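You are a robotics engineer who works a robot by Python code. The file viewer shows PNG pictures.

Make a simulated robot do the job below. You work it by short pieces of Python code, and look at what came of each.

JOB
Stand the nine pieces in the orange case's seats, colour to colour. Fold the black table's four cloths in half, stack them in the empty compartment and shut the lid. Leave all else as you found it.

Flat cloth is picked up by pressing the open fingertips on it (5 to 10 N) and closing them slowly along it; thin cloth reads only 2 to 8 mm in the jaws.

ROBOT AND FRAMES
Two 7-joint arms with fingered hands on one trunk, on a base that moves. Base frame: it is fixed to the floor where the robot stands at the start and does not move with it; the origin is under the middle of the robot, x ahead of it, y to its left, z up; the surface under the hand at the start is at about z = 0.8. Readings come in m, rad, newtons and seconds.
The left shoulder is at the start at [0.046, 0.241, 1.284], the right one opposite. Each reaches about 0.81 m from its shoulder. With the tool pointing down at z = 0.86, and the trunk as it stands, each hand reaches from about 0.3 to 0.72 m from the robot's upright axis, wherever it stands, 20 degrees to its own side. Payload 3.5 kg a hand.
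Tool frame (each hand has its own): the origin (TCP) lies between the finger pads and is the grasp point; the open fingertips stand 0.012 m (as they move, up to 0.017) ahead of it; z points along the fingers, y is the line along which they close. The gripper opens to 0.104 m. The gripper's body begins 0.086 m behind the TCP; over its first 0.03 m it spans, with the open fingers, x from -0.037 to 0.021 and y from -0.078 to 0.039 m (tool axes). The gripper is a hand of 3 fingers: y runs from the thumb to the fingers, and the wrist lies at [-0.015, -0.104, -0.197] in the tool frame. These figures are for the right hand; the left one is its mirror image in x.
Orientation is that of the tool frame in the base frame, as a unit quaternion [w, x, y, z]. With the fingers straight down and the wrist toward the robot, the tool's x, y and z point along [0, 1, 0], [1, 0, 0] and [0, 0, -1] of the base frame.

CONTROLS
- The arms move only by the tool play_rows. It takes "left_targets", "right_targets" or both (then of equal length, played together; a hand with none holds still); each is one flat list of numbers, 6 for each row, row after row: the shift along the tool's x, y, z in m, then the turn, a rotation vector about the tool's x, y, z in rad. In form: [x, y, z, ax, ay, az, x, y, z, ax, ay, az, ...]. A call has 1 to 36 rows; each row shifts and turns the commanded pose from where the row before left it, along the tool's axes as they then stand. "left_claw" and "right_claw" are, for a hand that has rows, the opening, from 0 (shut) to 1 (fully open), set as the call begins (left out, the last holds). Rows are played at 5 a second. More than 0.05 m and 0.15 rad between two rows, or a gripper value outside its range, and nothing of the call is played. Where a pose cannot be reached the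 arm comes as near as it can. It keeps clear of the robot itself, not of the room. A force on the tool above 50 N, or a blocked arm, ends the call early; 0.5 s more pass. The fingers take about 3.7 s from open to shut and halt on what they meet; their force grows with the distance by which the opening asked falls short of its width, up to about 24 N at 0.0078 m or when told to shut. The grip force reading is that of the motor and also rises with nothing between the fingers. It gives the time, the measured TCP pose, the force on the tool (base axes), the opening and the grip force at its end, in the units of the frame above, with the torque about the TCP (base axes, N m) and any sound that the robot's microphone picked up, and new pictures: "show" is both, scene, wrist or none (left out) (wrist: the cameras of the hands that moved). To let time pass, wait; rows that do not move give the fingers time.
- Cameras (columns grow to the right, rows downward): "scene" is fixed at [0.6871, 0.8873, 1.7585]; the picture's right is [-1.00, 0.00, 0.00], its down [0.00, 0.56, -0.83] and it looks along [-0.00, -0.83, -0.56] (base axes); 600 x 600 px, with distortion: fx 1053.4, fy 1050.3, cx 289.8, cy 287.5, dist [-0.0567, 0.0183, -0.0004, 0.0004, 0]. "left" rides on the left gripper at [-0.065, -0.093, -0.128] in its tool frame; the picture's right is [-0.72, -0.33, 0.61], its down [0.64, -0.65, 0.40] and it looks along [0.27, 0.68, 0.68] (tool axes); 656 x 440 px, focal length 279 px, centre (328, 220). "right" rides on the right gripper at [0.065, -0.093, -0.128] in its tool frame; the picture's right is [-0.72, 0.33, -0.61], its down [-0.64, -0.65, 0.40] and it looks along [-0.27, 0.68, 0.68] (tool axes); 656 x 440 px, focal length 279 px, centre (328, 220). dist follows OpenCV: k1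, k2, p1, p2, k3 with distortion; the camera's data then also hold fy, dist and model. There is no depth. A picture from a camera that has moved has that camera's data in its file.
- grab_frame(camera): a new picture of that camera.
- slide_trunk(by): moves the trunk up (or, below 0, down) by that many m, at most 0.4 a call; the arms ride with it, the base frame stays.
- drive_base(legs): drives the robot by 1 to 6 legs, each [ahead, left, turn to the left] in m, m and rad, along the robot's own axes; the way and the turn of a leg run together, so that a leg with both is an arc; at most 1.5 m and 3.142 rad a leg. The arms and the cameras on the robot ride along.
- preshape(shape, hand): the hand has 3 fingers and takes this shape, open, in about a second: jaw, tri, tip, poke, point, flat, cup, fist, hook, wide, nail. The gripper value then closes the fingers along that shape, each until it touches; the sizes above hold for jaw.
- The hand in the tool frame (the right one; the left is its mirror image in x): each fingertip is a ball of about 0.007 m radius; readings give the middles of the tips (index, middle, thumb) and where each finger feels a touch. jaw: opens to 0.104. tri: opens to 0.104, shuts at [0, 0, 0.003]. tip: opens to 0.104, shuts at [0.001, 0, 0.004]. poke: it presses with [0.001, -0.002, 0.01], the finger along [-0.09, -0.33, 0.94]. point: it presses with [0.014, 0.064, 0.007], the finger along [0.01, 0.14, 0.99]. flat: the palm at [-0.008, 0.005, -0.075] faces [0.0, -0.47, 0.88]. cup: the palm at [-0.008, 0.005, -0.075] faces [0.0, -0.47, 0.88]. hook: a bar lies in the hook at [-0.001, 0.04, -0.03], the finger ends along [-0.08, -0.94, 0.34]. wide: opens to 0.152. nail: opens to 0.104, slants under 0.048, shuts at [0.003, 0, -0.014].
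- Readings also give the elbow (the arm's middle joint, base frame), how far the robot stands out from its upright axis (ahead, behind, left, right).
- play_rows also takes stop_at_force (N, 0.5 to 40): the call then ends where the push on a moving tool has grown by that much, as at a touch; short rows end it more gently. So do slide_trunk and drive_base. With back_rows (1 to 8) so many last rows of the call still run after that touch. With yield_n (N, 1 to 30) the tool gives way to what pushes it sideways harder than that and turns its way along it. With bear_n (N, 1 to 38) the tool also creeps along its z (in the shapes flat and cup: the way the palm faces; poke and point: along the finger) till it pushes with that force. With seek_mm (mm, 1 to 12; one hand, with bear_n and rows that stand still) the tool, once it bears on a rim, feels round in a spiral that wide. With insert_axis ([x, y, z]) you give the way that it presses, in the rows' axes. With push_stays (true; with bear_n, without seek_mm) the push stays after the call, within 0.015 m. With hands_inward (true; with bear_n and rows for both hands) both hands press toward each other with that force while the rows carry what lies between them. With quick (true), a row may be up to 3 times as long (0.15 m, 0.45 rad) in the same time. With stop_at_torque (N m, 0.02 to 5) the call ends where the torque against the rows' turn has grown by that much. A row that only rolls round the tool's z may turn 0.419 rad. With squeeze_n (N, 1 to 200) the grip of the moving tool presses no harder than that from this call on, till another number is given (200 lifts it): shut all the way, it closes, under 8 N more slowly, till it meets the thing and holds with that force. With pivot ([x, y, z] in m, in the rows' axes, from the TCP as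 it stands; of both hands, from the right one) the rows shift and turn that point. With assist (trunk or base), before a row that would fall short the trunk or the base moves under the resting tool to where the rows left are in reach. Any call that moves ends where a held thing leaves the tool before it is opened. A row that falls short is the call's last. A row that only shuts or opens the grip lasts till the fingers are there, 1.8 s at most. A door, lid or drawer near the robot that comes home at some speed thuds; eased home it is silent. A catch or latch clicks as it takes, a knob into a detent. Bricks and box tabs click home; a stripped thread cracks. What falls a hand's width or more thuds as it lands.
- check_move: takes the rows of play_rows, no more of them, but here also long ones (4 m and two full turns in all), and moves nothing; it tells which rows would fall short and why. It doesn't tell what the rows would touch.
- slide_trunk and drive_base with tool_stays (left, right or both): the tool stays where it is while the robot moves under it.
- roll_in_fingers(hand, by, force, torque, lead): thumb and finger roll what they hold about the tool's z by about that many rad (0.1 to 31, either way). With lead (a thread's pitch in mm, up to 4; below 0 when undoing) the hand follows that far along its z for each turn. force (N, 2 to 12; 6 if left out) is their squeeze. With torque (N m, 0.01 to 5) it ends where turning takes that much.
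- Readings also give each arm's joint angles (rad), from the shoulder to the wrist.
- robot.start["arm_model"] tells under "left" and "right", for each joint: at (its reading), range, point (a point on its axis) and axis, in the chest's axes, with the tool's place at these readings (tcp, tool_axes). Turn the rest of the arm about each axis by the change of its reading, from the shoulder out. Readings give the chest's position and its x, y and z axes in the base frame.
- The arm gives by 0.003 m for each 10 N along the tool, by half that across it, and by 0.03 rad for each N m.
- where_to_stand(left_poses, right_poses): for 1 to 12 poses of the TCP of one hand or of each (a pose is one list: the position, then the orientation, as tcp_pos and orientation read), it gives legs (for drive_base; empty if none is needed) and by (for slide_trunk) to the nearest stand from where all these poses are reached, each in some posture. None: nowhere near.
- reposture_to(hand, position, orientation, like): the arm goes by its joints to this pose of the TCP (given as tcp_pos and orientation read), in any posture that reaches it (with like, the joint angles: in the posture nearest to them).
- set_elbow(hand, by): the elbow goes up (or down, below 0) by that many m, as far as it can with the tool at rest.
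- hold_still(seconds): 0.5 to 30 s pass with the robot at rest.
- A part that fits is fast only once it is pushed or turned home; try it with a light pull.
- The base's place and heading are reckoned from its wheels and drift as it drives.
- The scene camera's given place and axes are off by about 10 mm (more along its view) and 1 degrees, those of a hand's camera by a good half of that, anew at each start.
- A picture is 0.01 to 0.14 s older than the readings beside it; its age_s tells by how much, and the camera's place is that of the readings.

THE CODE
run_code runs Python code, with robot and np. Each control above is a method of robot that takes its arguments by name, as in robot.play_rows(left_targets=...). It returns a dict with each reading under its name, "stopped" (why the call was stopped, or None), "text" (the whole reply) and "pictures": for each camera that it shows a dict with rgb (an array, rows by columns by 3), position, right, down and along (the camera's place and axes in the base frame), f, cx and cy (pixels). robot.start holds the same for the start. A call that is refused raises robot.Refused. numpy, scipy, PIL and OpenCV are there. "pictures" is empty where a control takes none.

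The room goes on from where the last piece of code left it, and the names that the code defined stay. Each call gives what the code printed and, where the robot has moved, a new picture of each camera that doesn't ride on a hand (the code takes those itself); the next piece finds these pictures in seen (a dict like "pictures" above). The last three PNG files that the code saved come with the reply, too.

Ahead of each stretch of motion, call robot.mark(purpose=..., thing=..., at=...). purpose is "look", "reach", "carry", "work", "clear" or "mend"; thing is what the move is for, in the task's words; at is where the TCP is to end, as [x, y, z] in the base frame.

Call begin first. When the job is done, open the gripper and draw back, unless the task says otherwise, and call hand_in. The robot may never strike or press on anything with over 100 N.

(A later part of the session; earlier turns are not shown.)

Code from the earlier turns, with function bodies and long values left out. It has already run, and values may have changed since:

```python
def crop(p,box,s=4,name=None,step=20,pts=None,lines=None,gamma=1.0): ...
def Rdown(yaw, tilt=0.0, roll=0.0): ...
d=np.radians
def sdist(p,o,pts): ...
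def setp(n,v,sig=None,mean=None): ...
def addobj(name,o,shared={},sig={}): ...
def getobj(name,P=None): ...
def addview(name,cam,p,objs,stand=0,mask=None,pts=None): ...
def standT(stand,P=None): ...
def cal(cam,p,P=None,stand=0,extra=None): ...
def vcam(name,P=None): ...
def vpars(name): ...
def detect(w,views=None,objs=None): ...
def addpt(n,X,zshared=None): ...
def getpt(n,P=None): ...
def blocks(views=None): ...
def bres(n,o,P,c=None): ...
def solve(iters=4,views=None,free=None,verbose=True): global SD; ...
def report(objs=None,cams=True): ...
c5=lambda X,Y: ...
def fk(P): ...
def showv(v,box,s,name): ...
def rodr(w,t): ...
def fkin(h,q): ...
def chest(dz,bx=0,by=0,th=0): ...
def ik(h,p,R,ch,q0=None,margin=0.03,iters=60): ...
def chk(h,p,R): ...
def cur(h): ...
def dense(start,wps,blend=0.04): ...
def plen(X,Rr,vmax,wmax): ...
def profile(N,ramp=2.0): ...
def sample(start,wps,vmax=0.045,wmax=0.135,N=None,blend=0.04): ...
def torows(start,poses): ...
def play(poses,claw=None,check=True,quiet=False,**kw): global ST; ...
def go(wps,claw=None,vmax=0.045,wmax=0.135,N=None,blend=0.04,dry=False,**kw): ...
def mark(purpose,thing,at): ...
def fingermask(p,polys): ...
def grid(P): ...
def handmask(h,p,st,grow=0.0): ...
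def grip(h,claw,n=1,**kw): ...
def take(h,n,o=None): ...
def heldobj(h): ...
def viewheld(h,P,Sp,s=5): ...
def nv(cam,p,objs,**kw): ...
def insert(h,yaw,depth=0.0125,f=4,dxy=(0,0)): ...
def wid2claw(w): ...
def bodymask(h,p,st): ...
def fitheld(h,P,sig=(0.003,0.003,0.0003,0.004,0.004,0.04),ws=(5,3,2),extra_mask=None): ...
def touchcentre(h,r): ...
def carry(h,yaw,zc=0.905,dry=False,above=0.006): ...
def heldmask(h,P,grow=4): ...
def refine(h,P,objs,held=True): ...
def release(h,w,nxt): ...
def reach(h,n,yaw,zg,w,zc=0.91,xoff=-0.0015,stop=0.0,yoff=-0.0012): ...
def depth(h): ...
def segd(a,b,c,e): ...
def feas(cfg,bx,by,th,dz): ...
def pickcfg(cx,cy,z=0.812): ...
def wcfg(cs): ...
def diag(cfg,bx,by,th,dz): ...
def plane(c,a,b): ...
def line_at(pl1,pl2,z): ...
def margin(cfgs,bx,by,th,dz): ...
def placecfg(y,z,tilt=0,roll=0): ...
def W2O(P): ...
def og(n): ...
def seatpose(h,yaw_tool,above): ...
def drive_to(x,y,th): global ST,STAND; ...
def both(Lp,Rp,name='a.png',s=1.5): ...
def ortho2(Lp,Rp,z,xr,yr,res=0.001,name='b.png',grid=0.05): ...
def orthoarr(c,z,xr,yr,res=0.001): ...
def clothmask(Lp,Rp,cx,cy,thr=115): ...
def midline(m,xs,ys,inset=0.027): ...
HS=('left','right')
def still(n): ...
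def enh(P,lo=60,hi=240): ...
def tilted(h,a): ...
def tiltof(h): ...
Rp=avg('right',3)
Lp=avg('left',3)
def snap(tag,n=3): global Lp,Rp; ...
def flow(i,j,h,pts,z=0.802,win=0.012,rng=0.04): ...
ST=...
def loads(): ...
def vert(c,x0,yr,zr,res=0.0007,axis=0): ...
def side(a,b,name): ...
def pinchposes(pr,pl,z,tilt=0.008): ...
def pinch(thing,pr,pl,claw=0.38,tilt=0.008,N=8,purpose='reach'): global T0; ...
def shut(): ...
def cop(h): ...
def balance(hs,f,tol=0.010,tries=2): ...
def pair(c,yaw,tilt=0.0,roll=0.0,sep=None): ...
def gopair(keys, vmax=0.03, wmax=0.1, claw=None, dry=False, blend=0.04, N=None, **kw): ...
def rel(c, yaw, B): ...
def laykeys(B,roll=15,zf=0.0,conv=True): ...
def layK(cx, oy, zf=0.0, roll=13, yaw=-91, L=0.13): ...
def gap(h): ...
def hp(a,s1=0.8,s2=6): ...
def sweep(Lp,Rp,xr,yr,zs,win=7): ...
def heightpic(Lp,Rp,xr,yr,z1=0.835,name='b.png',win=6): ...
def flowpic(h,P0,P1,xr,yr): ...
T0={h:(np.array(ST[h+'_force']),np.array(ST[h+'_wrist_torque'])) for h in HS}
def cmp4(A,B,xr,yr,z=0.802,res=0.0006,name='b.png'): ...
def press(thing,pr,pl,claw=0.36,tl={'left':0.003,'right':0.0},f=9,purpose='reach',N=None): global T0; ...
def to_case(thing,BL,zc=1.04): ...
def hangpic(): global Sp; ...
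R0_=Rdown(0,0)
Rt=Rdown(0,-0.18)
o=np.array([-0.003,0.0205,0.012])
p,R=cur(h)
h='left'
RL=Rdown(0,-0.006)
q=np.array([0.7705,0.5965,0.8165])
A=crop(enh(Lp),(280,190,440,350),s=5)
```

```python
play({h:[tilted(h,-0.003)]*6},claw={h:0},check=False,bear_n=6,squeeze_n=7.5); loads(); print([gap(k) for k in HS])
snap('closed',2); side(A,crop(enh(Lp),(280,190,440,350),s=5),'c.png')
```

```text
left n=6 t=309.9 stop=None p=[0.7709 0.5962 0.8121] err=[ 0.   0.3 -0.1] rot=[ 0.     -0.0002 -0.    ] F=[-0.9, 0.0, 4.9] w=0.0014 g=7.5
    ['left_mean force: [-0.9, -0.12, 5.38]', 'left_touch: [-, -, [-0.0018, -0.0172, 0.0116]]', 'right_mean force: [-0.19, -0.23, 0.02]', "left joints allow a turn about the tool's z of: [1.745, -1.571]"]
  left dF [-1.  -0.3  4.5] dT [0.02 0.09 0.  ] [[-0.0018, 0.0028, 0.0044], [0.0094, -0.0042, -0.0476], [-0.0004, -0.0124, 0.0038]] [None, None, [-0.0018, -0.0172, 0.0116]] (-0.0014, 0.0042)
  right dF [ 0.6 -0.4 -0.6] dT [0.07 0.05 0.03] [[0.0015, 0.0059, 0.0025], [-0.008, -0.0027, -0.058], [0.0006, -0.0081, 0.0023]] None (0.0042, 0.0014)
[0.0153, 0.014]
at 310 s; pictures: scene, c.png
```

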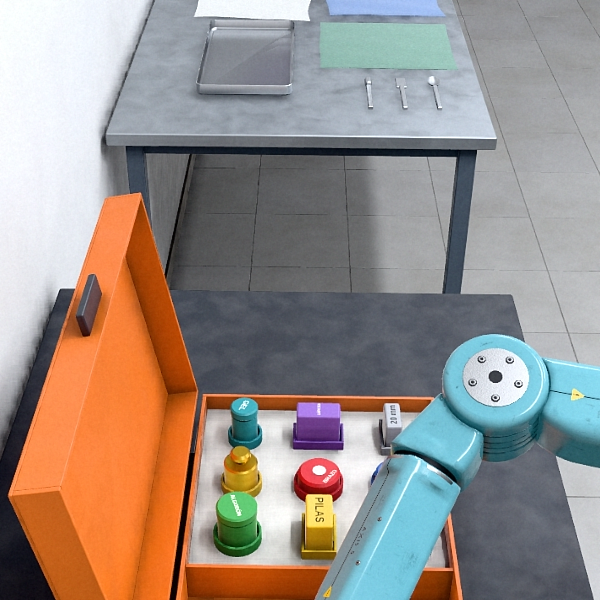

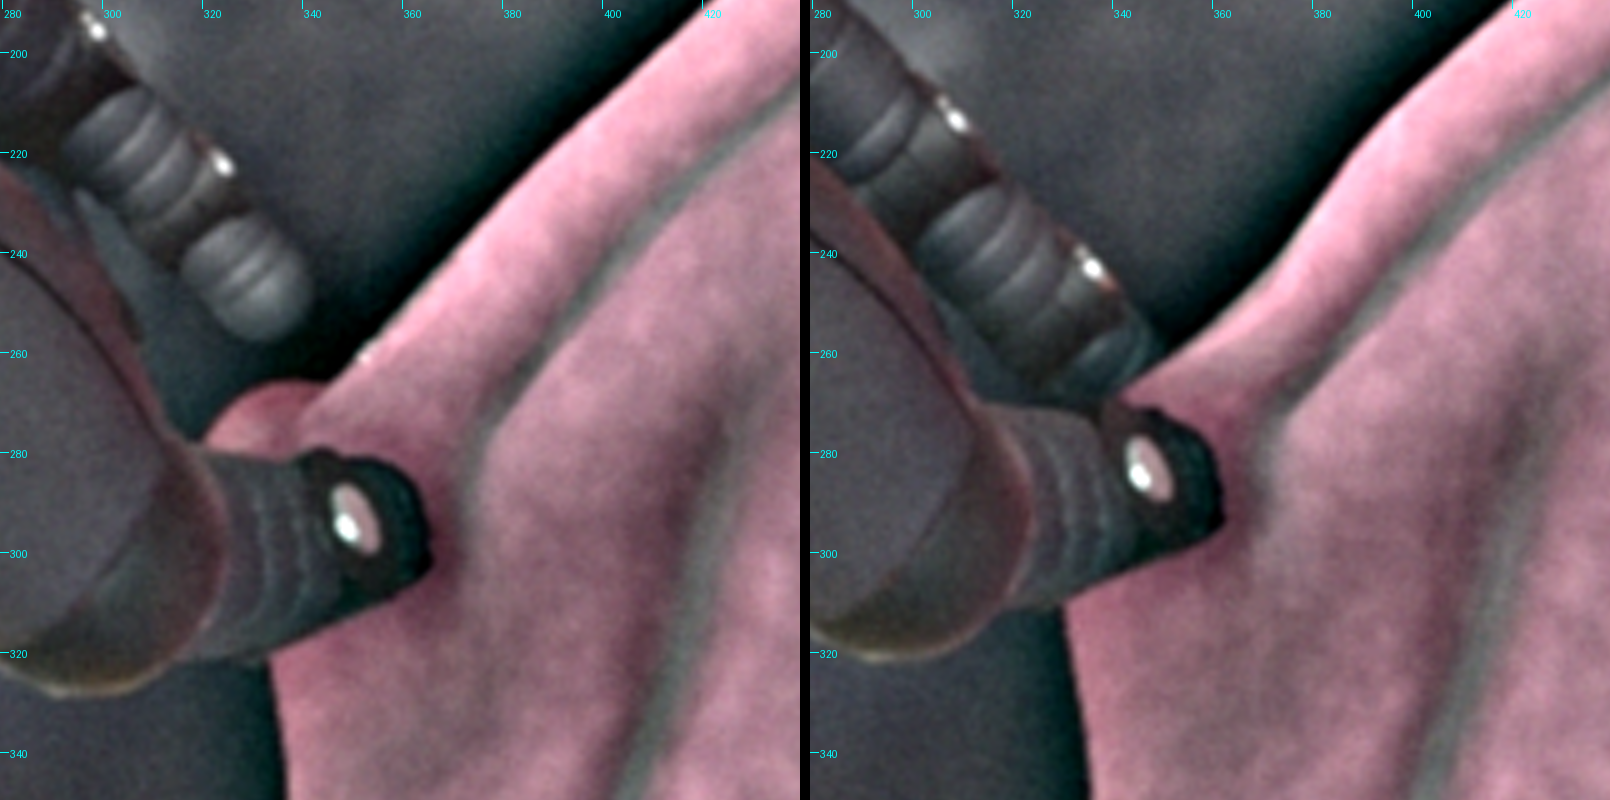

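```python
pl_,pr_=cur('left')[0],cur('right')[0]; e=pl_-pr_; SEP=float(np.linalg.norm(e[:2])); YAW=float(np.arctan2(e[1],e[0])-np.pi/2); C0=(pl_+pr_)/2; print(SEP,YAW,C0)
mark('carry','pink cloth',pr_+[-0.02,0,0.06])
gopair([(C0+[-0.02,0,0.06],YAW,0,0)],vmax=0.02,squeeze_n=5.5)
print([gap(h) for h in HS],[ST[h+'_fingertips'] for h in HS])
snap('lifted',2); both(Lp,Rp); ortho2(enh(Lp),enh(Rp),0.802,(0.60,0.85),(0.33,0.67),res=0.0005)
```

```text
0.2035638966025164 -0.025056180219375834 [0.7684 0.4944 0.8165]
left n=5 t=311.7 stop=None p=[0.7501 0.597  0.8744] err=[-0.8   0.8  -2.05] rot=[0.0058 0.0084 0.0024] F=[-0.4, 1.0, -0.3] w=0.0 g=5.4
right n=5 t=311.7 stop=None p=[0.7456 0.3929 0.8766] err=[-0.2   0.2   0.15] rot=[ 0.0028 -0.      0.0024] F=[0.3, 0.3, 0.1] w=0.0054 g=5.7
    ["left joints allow a turn about the tool's z of: [2.094, -1.92]", "right joints allow a turn about the tool's z of: [1.745, -1.92]"]
[0.0129, 0.014] [[[-0.0014, 0.0006, 0.003], [0.0093, -0.0026, -0.0585], [0.0003, -0.0121, 0.0042]], [[0.0015, 0.0059, 0.0025], [-0.008, -0.0027, -0.058], [0.0006, -0.0081, 0.0023]]]
at 312 s; pictures: scene, a.png, b.png
```

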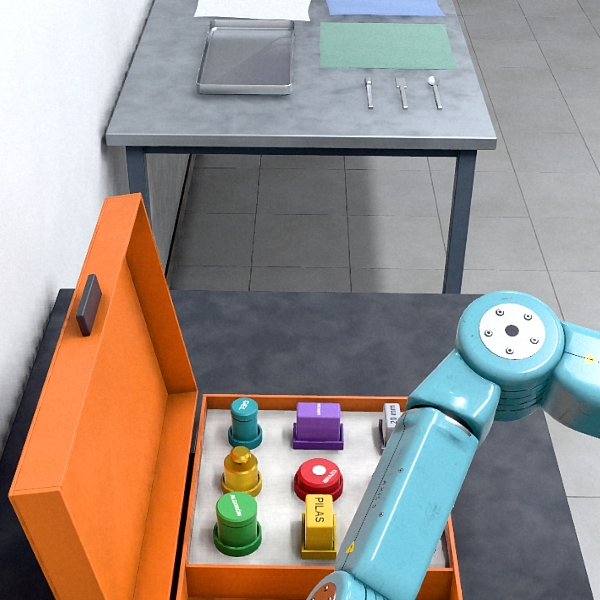

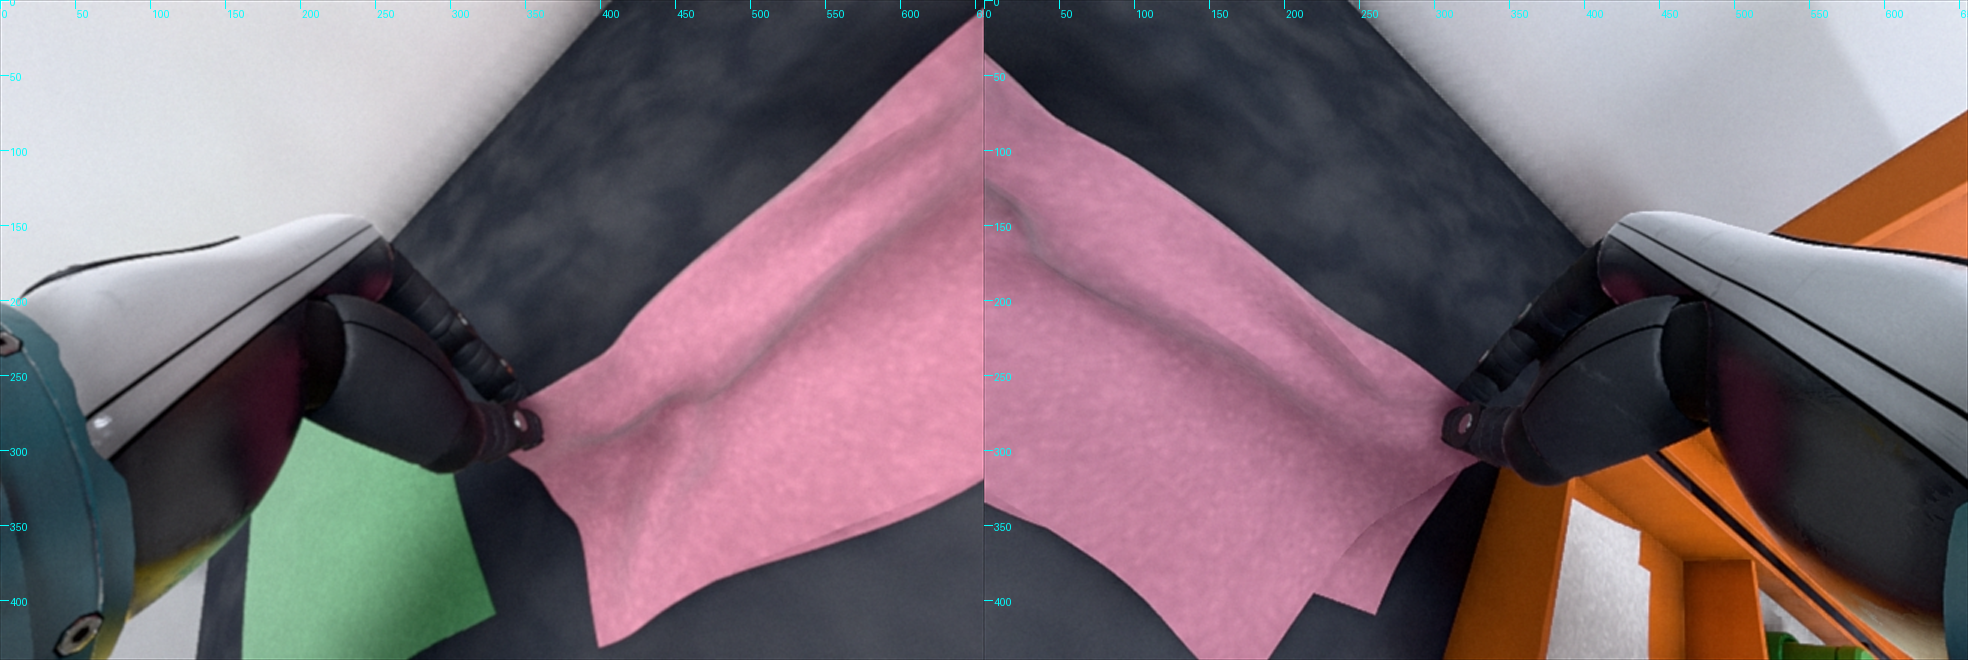

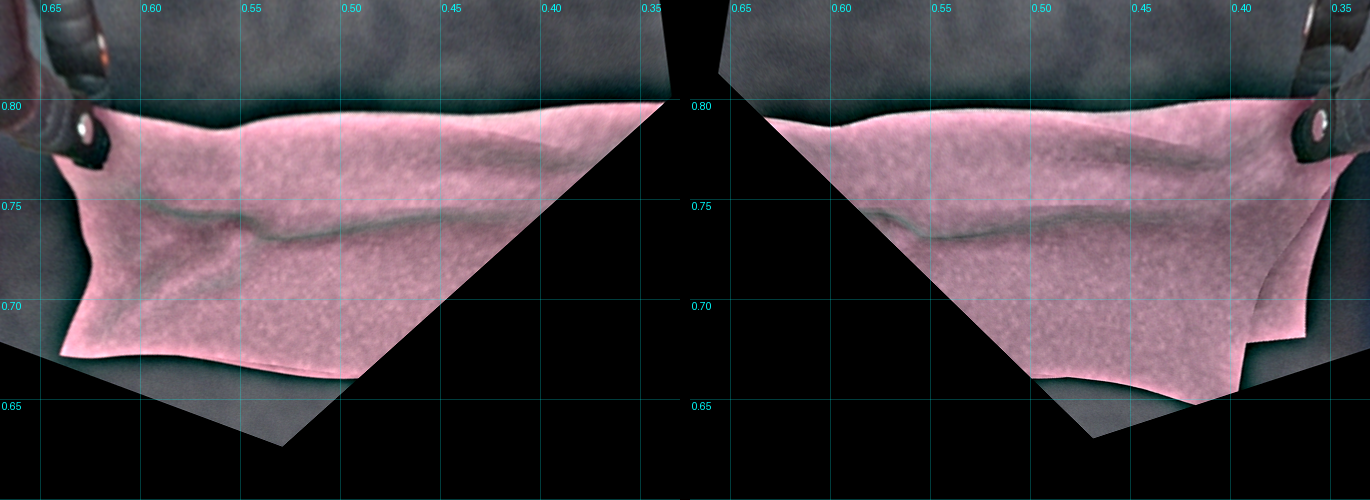

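```python
SEP=0.200
to_case('pink cloth',(0.15,0.515,d(-42))); hangpic()
```

```text
left n=14 t=315.1 stop=None p=[0.805  0.6308 1.0398] err=[ 0.0145  0.6425 -0.2   ] rot=[-0.0084 -0.0063 -0.0005] F=[0.3, 0.8, 0.3] w=0.0 g=4.9
right n=14 t=315.1 stop=None p=[0.6453 0.5098 1.0394] err=[-0.0564  0.1354 -0.6   ] rot=[-0.009   0.006   0.0061] F=[-0.6, -0.5, 0.3] w=0.0054 g=5.7
    ["left joints allow a turn about the tool's z of: [0.873, -1.047]", "right joints allow a turn about the tool's z of: [0.873, -4.887]"]
[0.0141, 0.014]
t=317.2 stopped=None
 left: p=[0.7334 0.2014 1.0397] F=[0.4, 0.4, 0.7] w=0.0 g=5.9 elbow=[0.671, 0.572, 1.146] q=[1.787, 0.602, -1.257, 1.415, 1.375, -1.229, -0.119]
 right: p=[0.5332 0.2051 1.0395] F=[-0.7, -0.4, 0.3] w=0.0054 g=5.9 elbow=[0.274, 0.122, 1.264] q=[2.236, -0.003, -1.723, 1.649, 1.473, -1.775, 2.499]
[0.1535, 0.5183, -0.736] wanted (0.15, 0.515, np.float64(-0.733))
[0.0141, 0.014] None
at 319 s; pictures: scene, a.png, b.png, c.png
```

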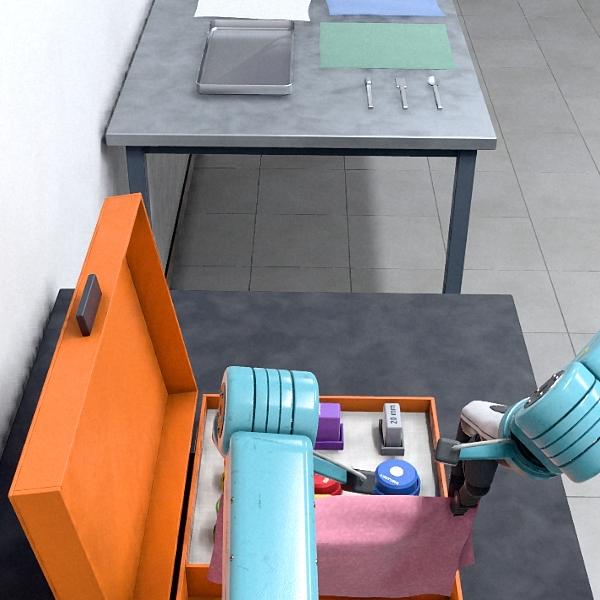

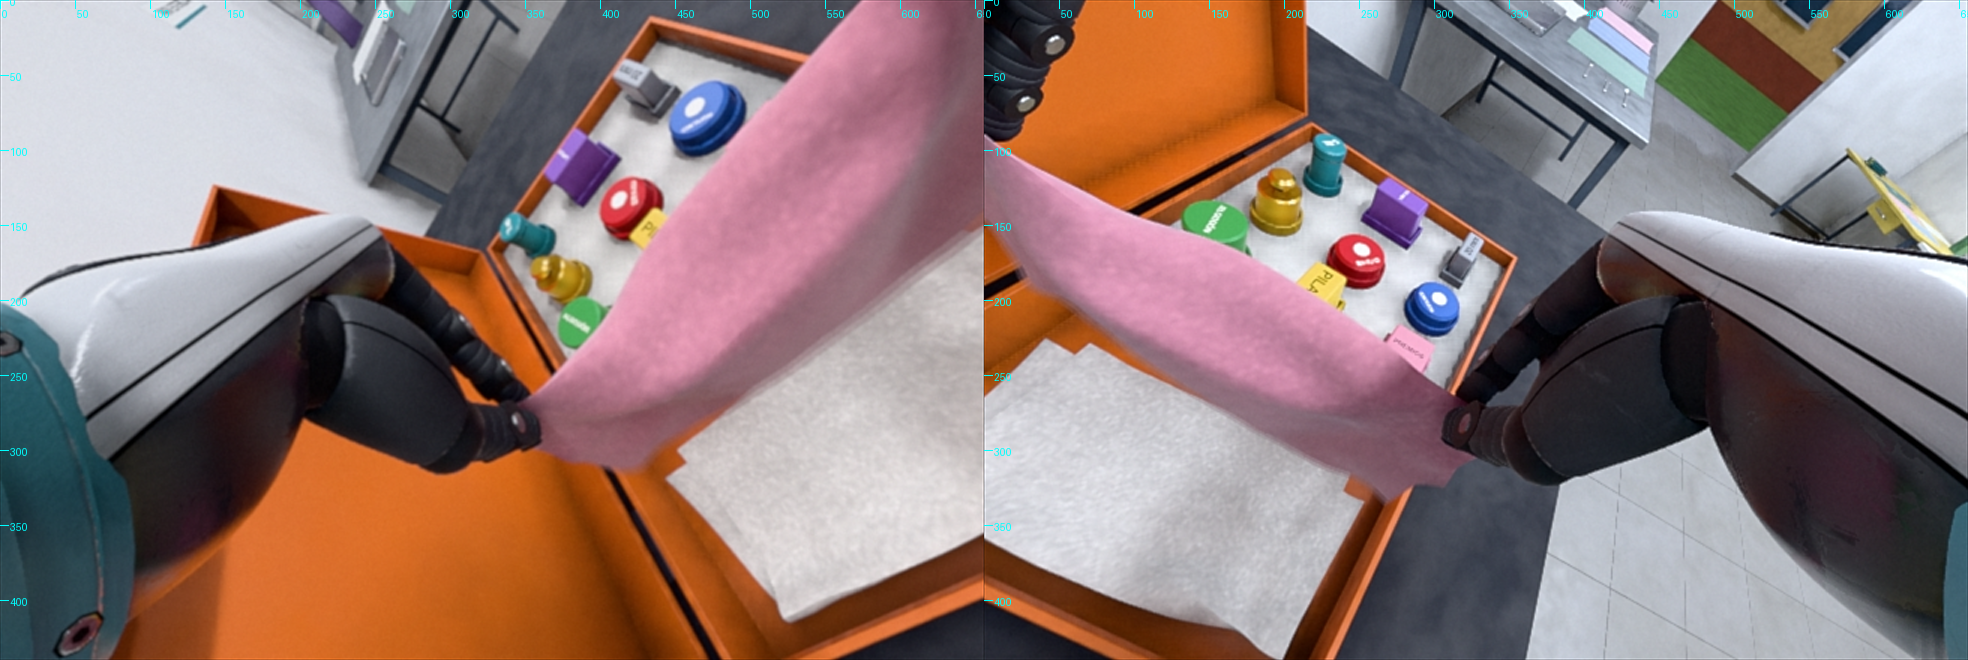

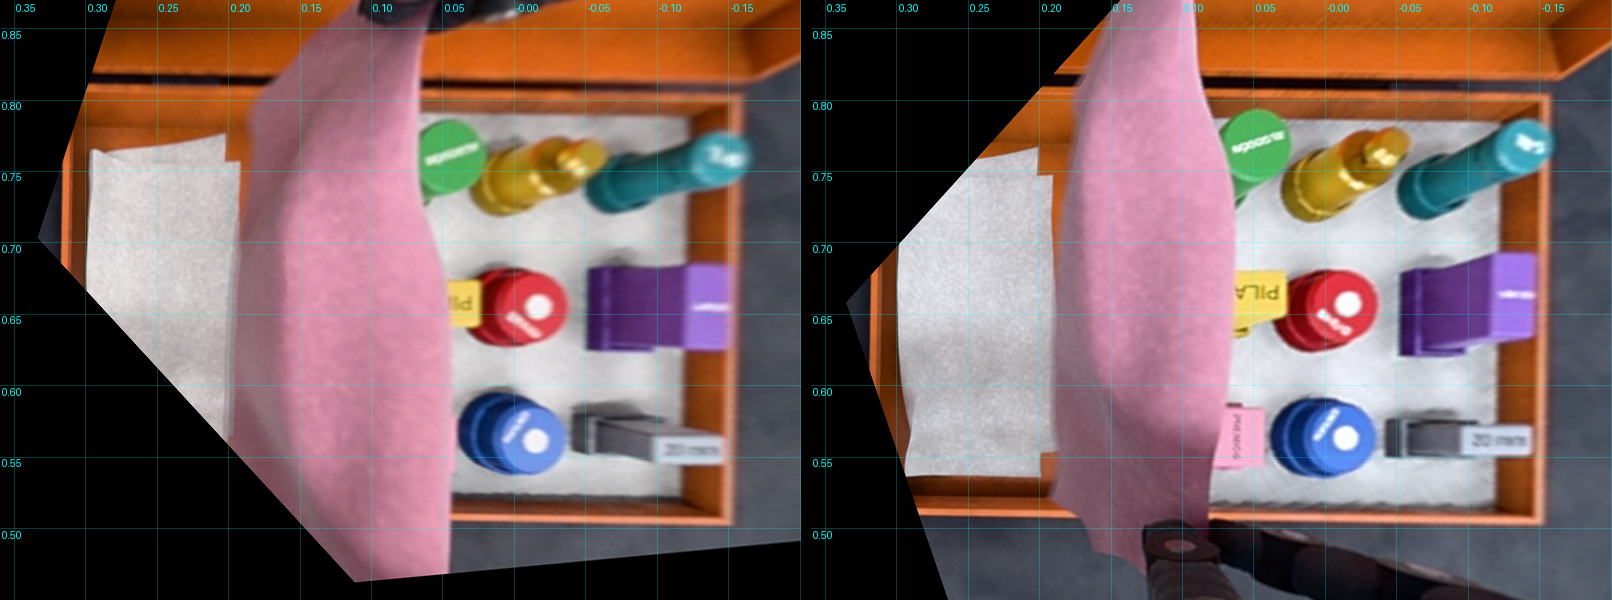

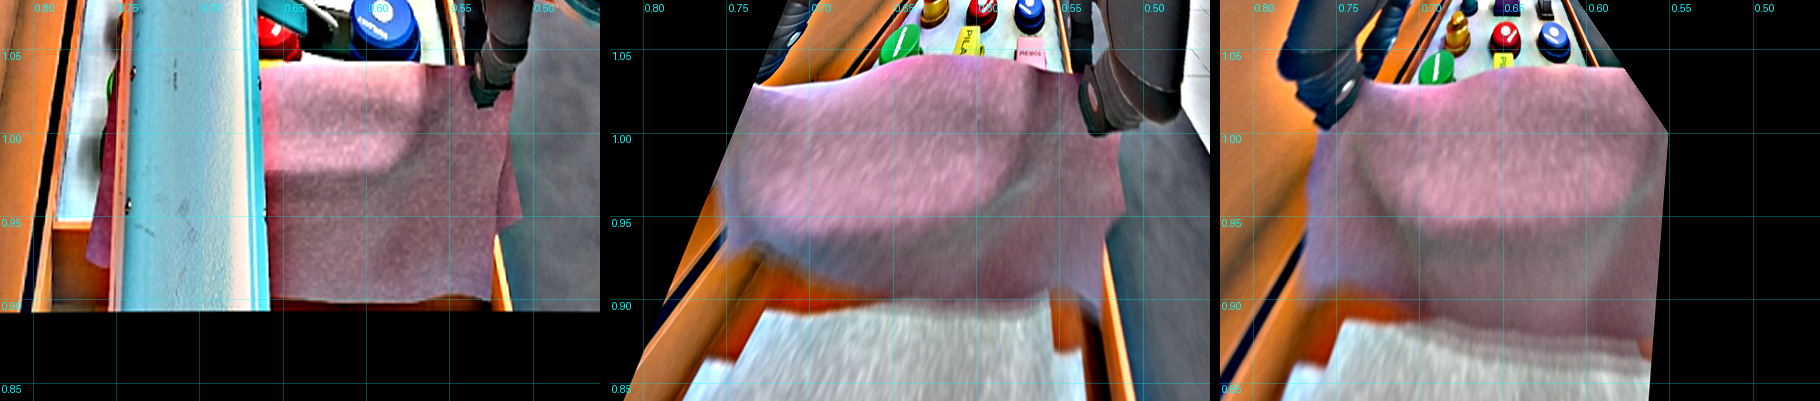

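```python
def lay(thing,cx,oy,zf,L,yend=0.269):
    z0=0.806+zf
    K=[((cx,0.182+oy,0.86+L),0,0.02),((cx,0.144+oy,z0+L+0.004),0,0.004),((cx,0.176+oy,z0+L-0.028),0,0.015),((cx,0.222+oy,z0+0.076),0,0.02),((cx,0.255+oy,z0+0.042),-4,0.012),((cx,yend+oy,z0+0.02),-9,None)]
    K=[(np.array(c),d(-91),d(t),d(13))+((b,) if b else ()) for c,t,b in K]
    ps=gopair(K,dry=True,vmax=0.025)
    mark('carry',thing,ps['right'][-1][0])
    gopair(K,vmax=0.025); print([gap(h) for h in HS])
    snap('laid',2); both(Lp,Rp); ortho2(enh(Lp),enh(Rp),z0+0.004,(0.49,0.83),(0.1,0.33),res=0.0004)
lay('pink cloth',0.653,0.006,0.005,0.138)
```

```text
13 every row is in reach

left n=13 t=322.8 stop=None p=[0.7532 0.2739 0.8313] err=[0.2152 0.6452 0.3   ] rot=[-0.0001  0.0031  0.0013] F=[0.3, 0.3, -0.6] w=0.0 g=5.3
right n=13 t=322.8 stop=None p=[0.5536 0.2775 0.8312] err=[0.5848 0.7548 0.2   ] rot=[-0.0023 -0.0032  0.0026] F=[-0.8, -0.1, 0.4] w=0.0054 g=4.8
    ["left joints allow a turn about the tool's z of: [1.222, -1.047]", "right joints allow a turn about the tool's z of: [0.698, -6.283]"]
[0.0141, 0.014]
at 323 s; pictures: scene, a.png, b.png
```

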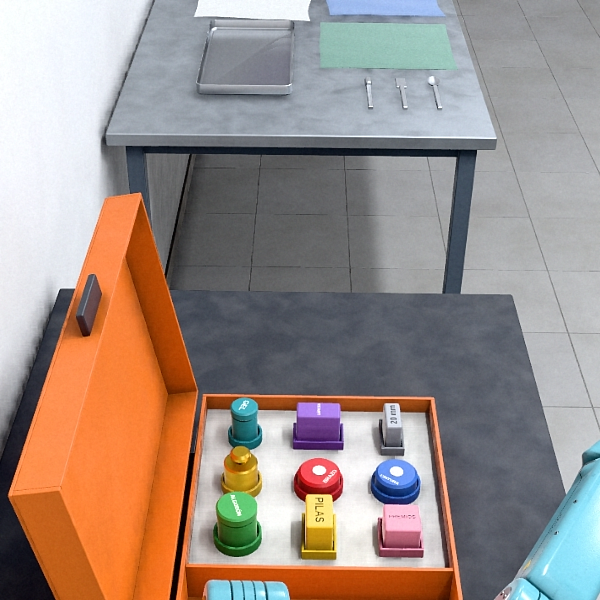

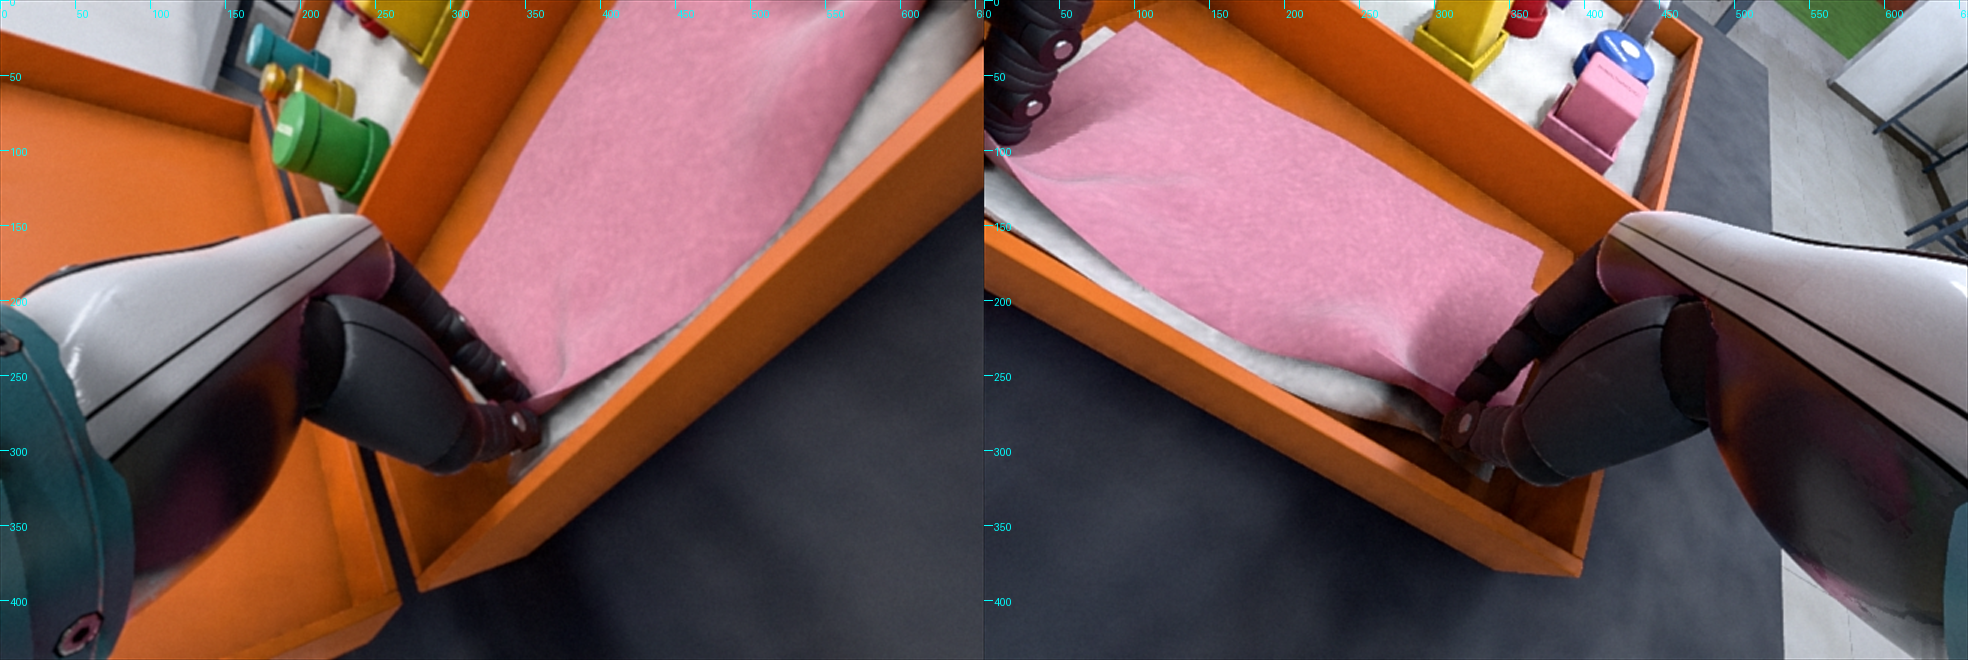

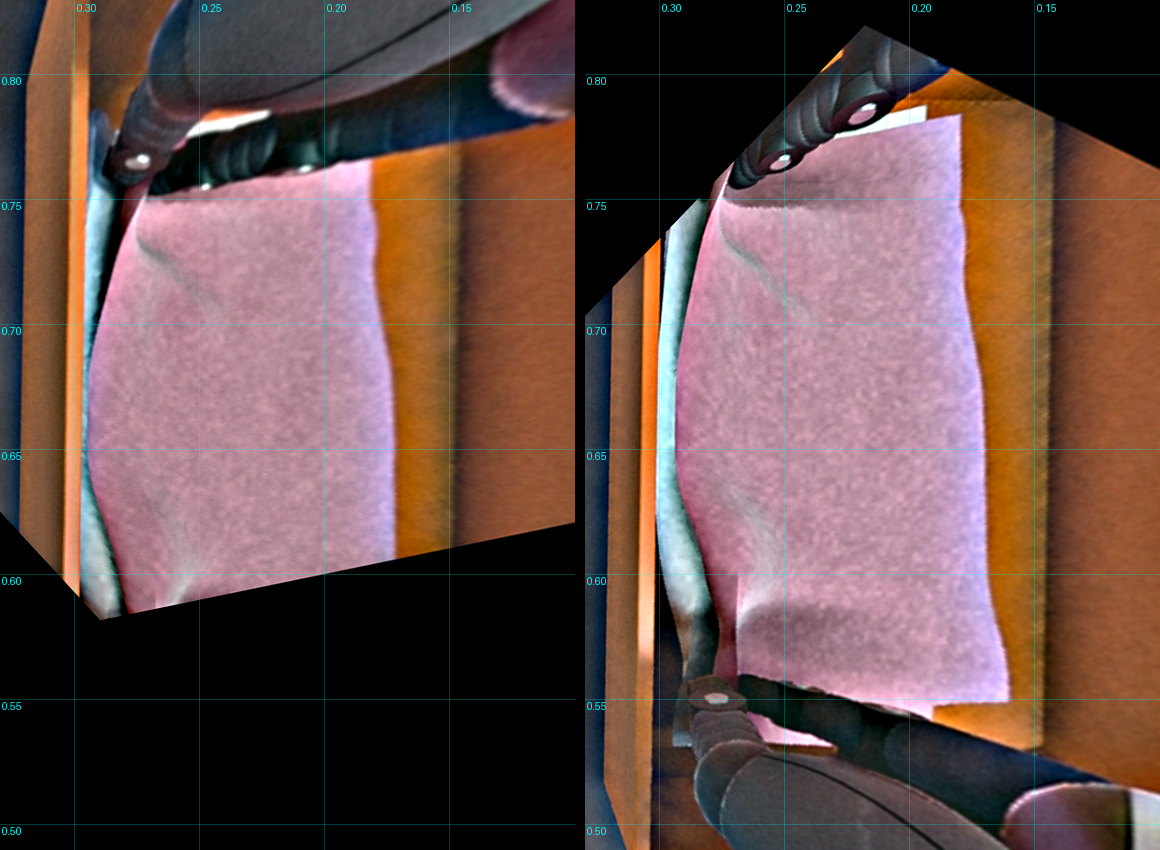

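```python
def release(thing,z0,claw=0.16):
    c=(cur('left')[0]+cur('right')[0])/2
    mark('clear',thing,[0.545,0.256,0.975])
    play(still(3),claw={h:claw for h in HS},check=False,quiet=True)
    gopair([(c+[0,-0.003,0.045],d(-91),d(-5),d(13),0.02),(np.array([0.64,0.265,0.975]),d(-85),0,d(10))],vmax=0.035)
    snap('released',3); both(Lp,Rp); ortho2(enh(Lp),enh(Rp),z0,(0.49,0.83),(0.1,0.33),res=0.0004)
release('pink cloth',0.814)
```

```text
left n=6 t=325.8 stop=None p=[0.7394 0.2744 0.9749] err=[-0.2195  0.6844 -0.1   ] rot=[ 0.003  -0.0038 -0.0047] F=[0.8, 0.7, -0.2] w=0.0197 g=0.1
right n=6 t=325.8 stop=None p=[0.5411 0.2564 0.9747] err=[ 0.7195  0.1156 -0.3   ] rot=[ 0.0002  0.0063 -0.0009] F=[-0.4, 0.0, 0.0] w=0.018 g=0.1
    ["left joints allow a turn about the tool's z of: [1.571, -3.142]", "right joints allow a turn about the tool's z of: [1.047, -4.887]"]
at 326 s; pictures: scene, a.png, b.png
```

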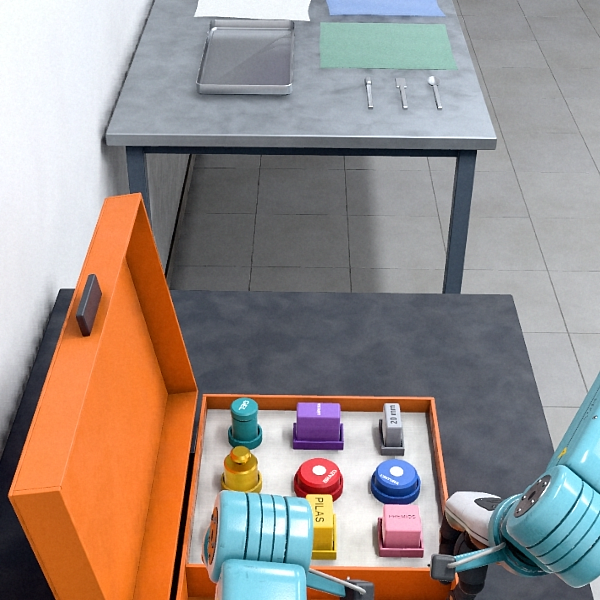

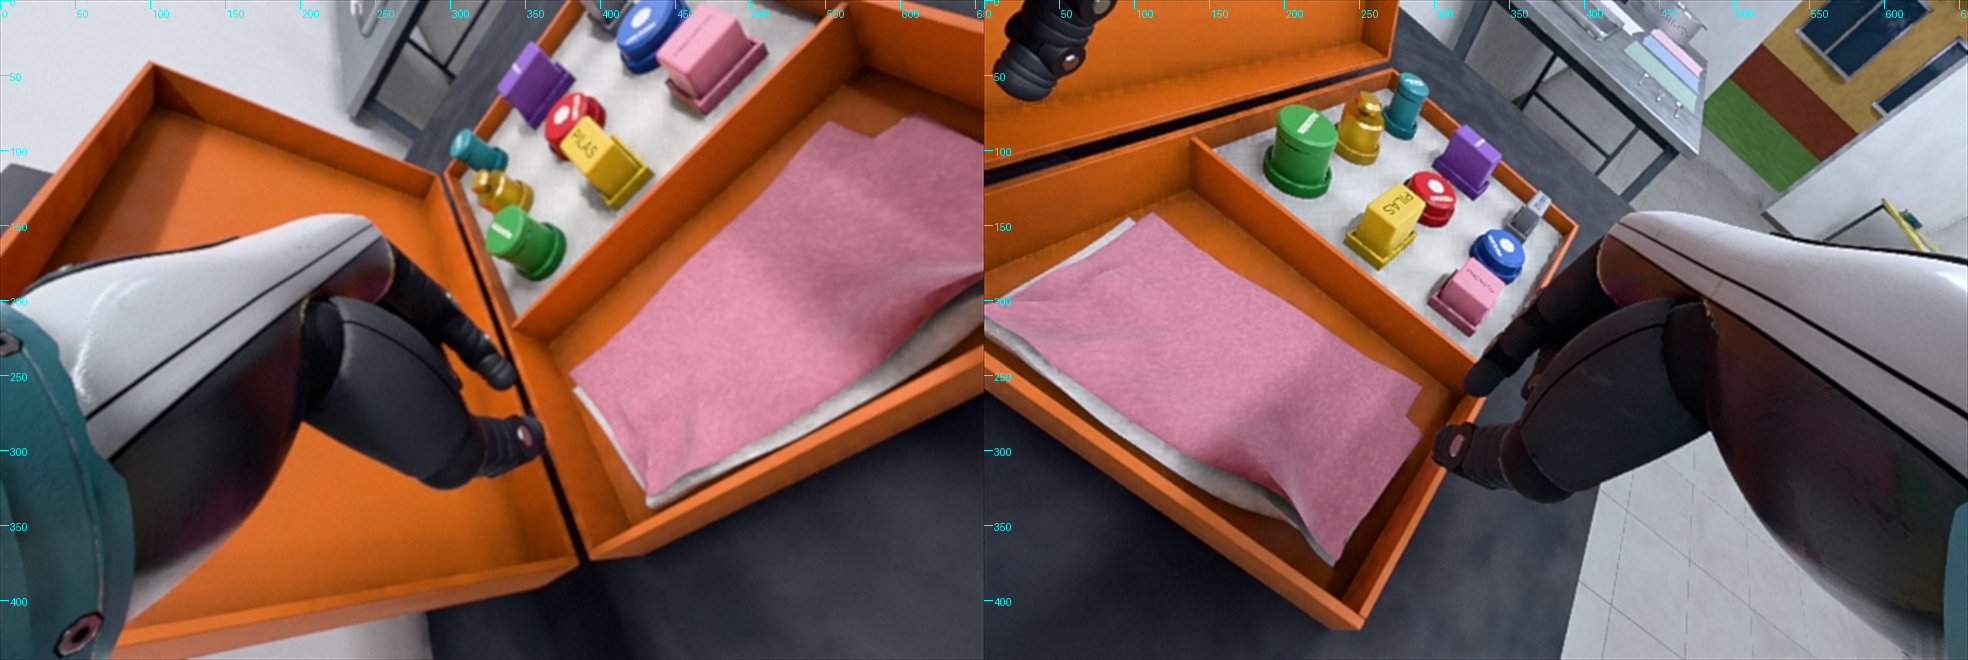

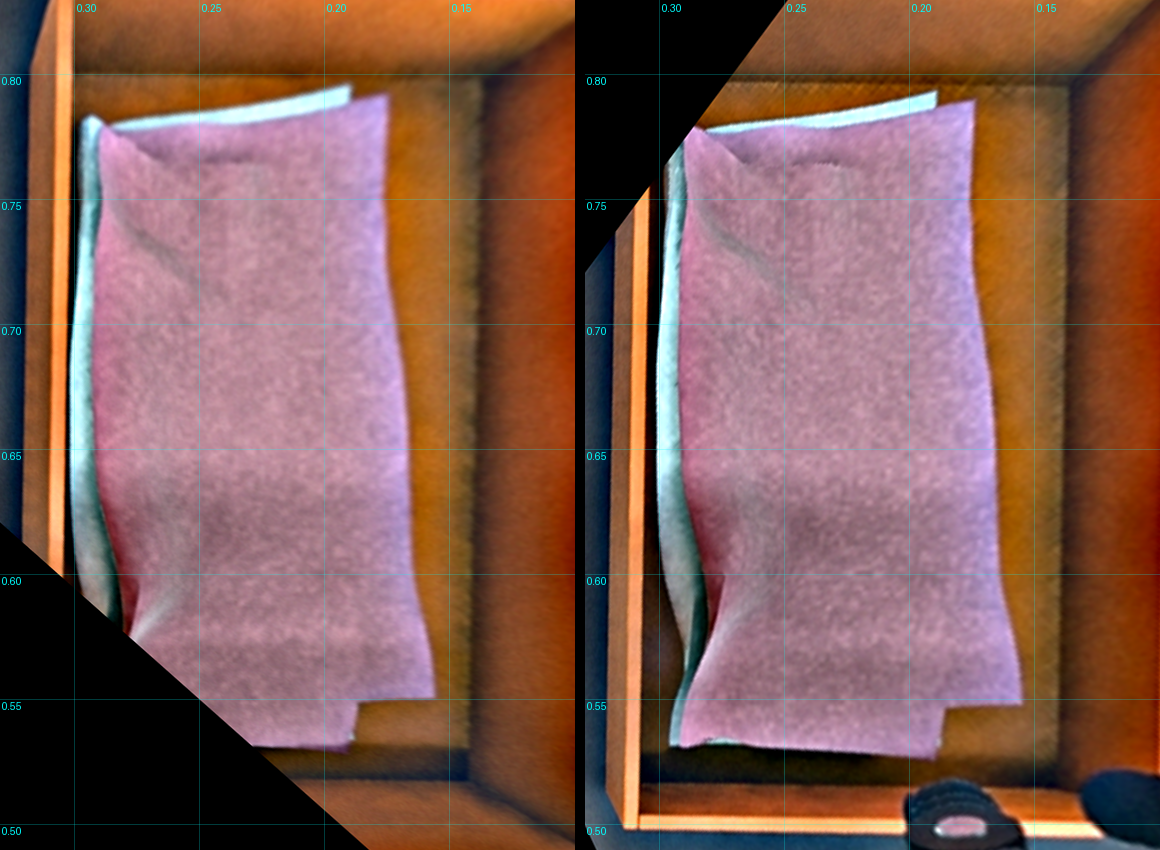

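```python
BY=(-0.02,0.81,0.0)
SEP=0.205
c,y=rel((0.42,0.81,0.97),0.0,BY)
mark('reach','yellow cloth',[0.525,0.71,0.815])
gopair([(c,y,0,0)],vmax=0.04,wmax=0.13,dry=True)
gopair([(c,y,0,0)],vmax=0.04,wmax=0.13,claw={h:0.21 for h in HS},squeeze_n=12)
drive_to(*BY)
snap('yellow_look',6); both(Lp,Rp)
ortho2(enh(Lp),enh(Rp),0.801,(0.36,0.70),(0.65,0.98),res=0.0004)
```

```text
8 every row is in reach

left n=8 t=327.9 stop=None p=[0.5491 0.2983 0.9699] err=[ 0.6785 -0.5843 -0.1   ] rot=[-0.0063 -0.0006  0.0031] F=[0.6, -0.3, -0.1] w=0.0237 g=0.0
right n=8 t=327.9 stop=None p=[0.4102 0.1463 0.9696] err=[-0.5991 -0.6465 -0.4   ] rot=[ 0.0037  0.0016 -0.0006] F=[-0.1, 0.2, 0.3] w=0.0214 g=0.0
    ["left joints allow a turn about the tool's z of: [4.363, -2.094]", "right joints allow a turn about the tool's z of: [2.094, -4.363]"]
t=330.5 stopped=None
 left: p=[0.4156 0.9234 0.97  ] F=[-0.4, 0.8, -0.4] w=0.0237 g=0.0 elbow=[0.32, 1.214, 1.116] q=[1.684, 0.627, -1.346, 2.335, 0.988, -1.787, 1.574]
 right: p=[0.4143 0.7183 0.9699] F=[0.1, 0.0, 0.3] w=0.0214 g=0.2 elbow=[0.311, 0.425, 1.202] q=[2.056, 0.627, -1.719, 2.33, 1.121, -1.52, 1.744]
[-0.0317, 0.8204, -0.001] wanted (-0.02, 0.81, 0.0)
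at 330 s; pictures: scene, a.png, b.png
```

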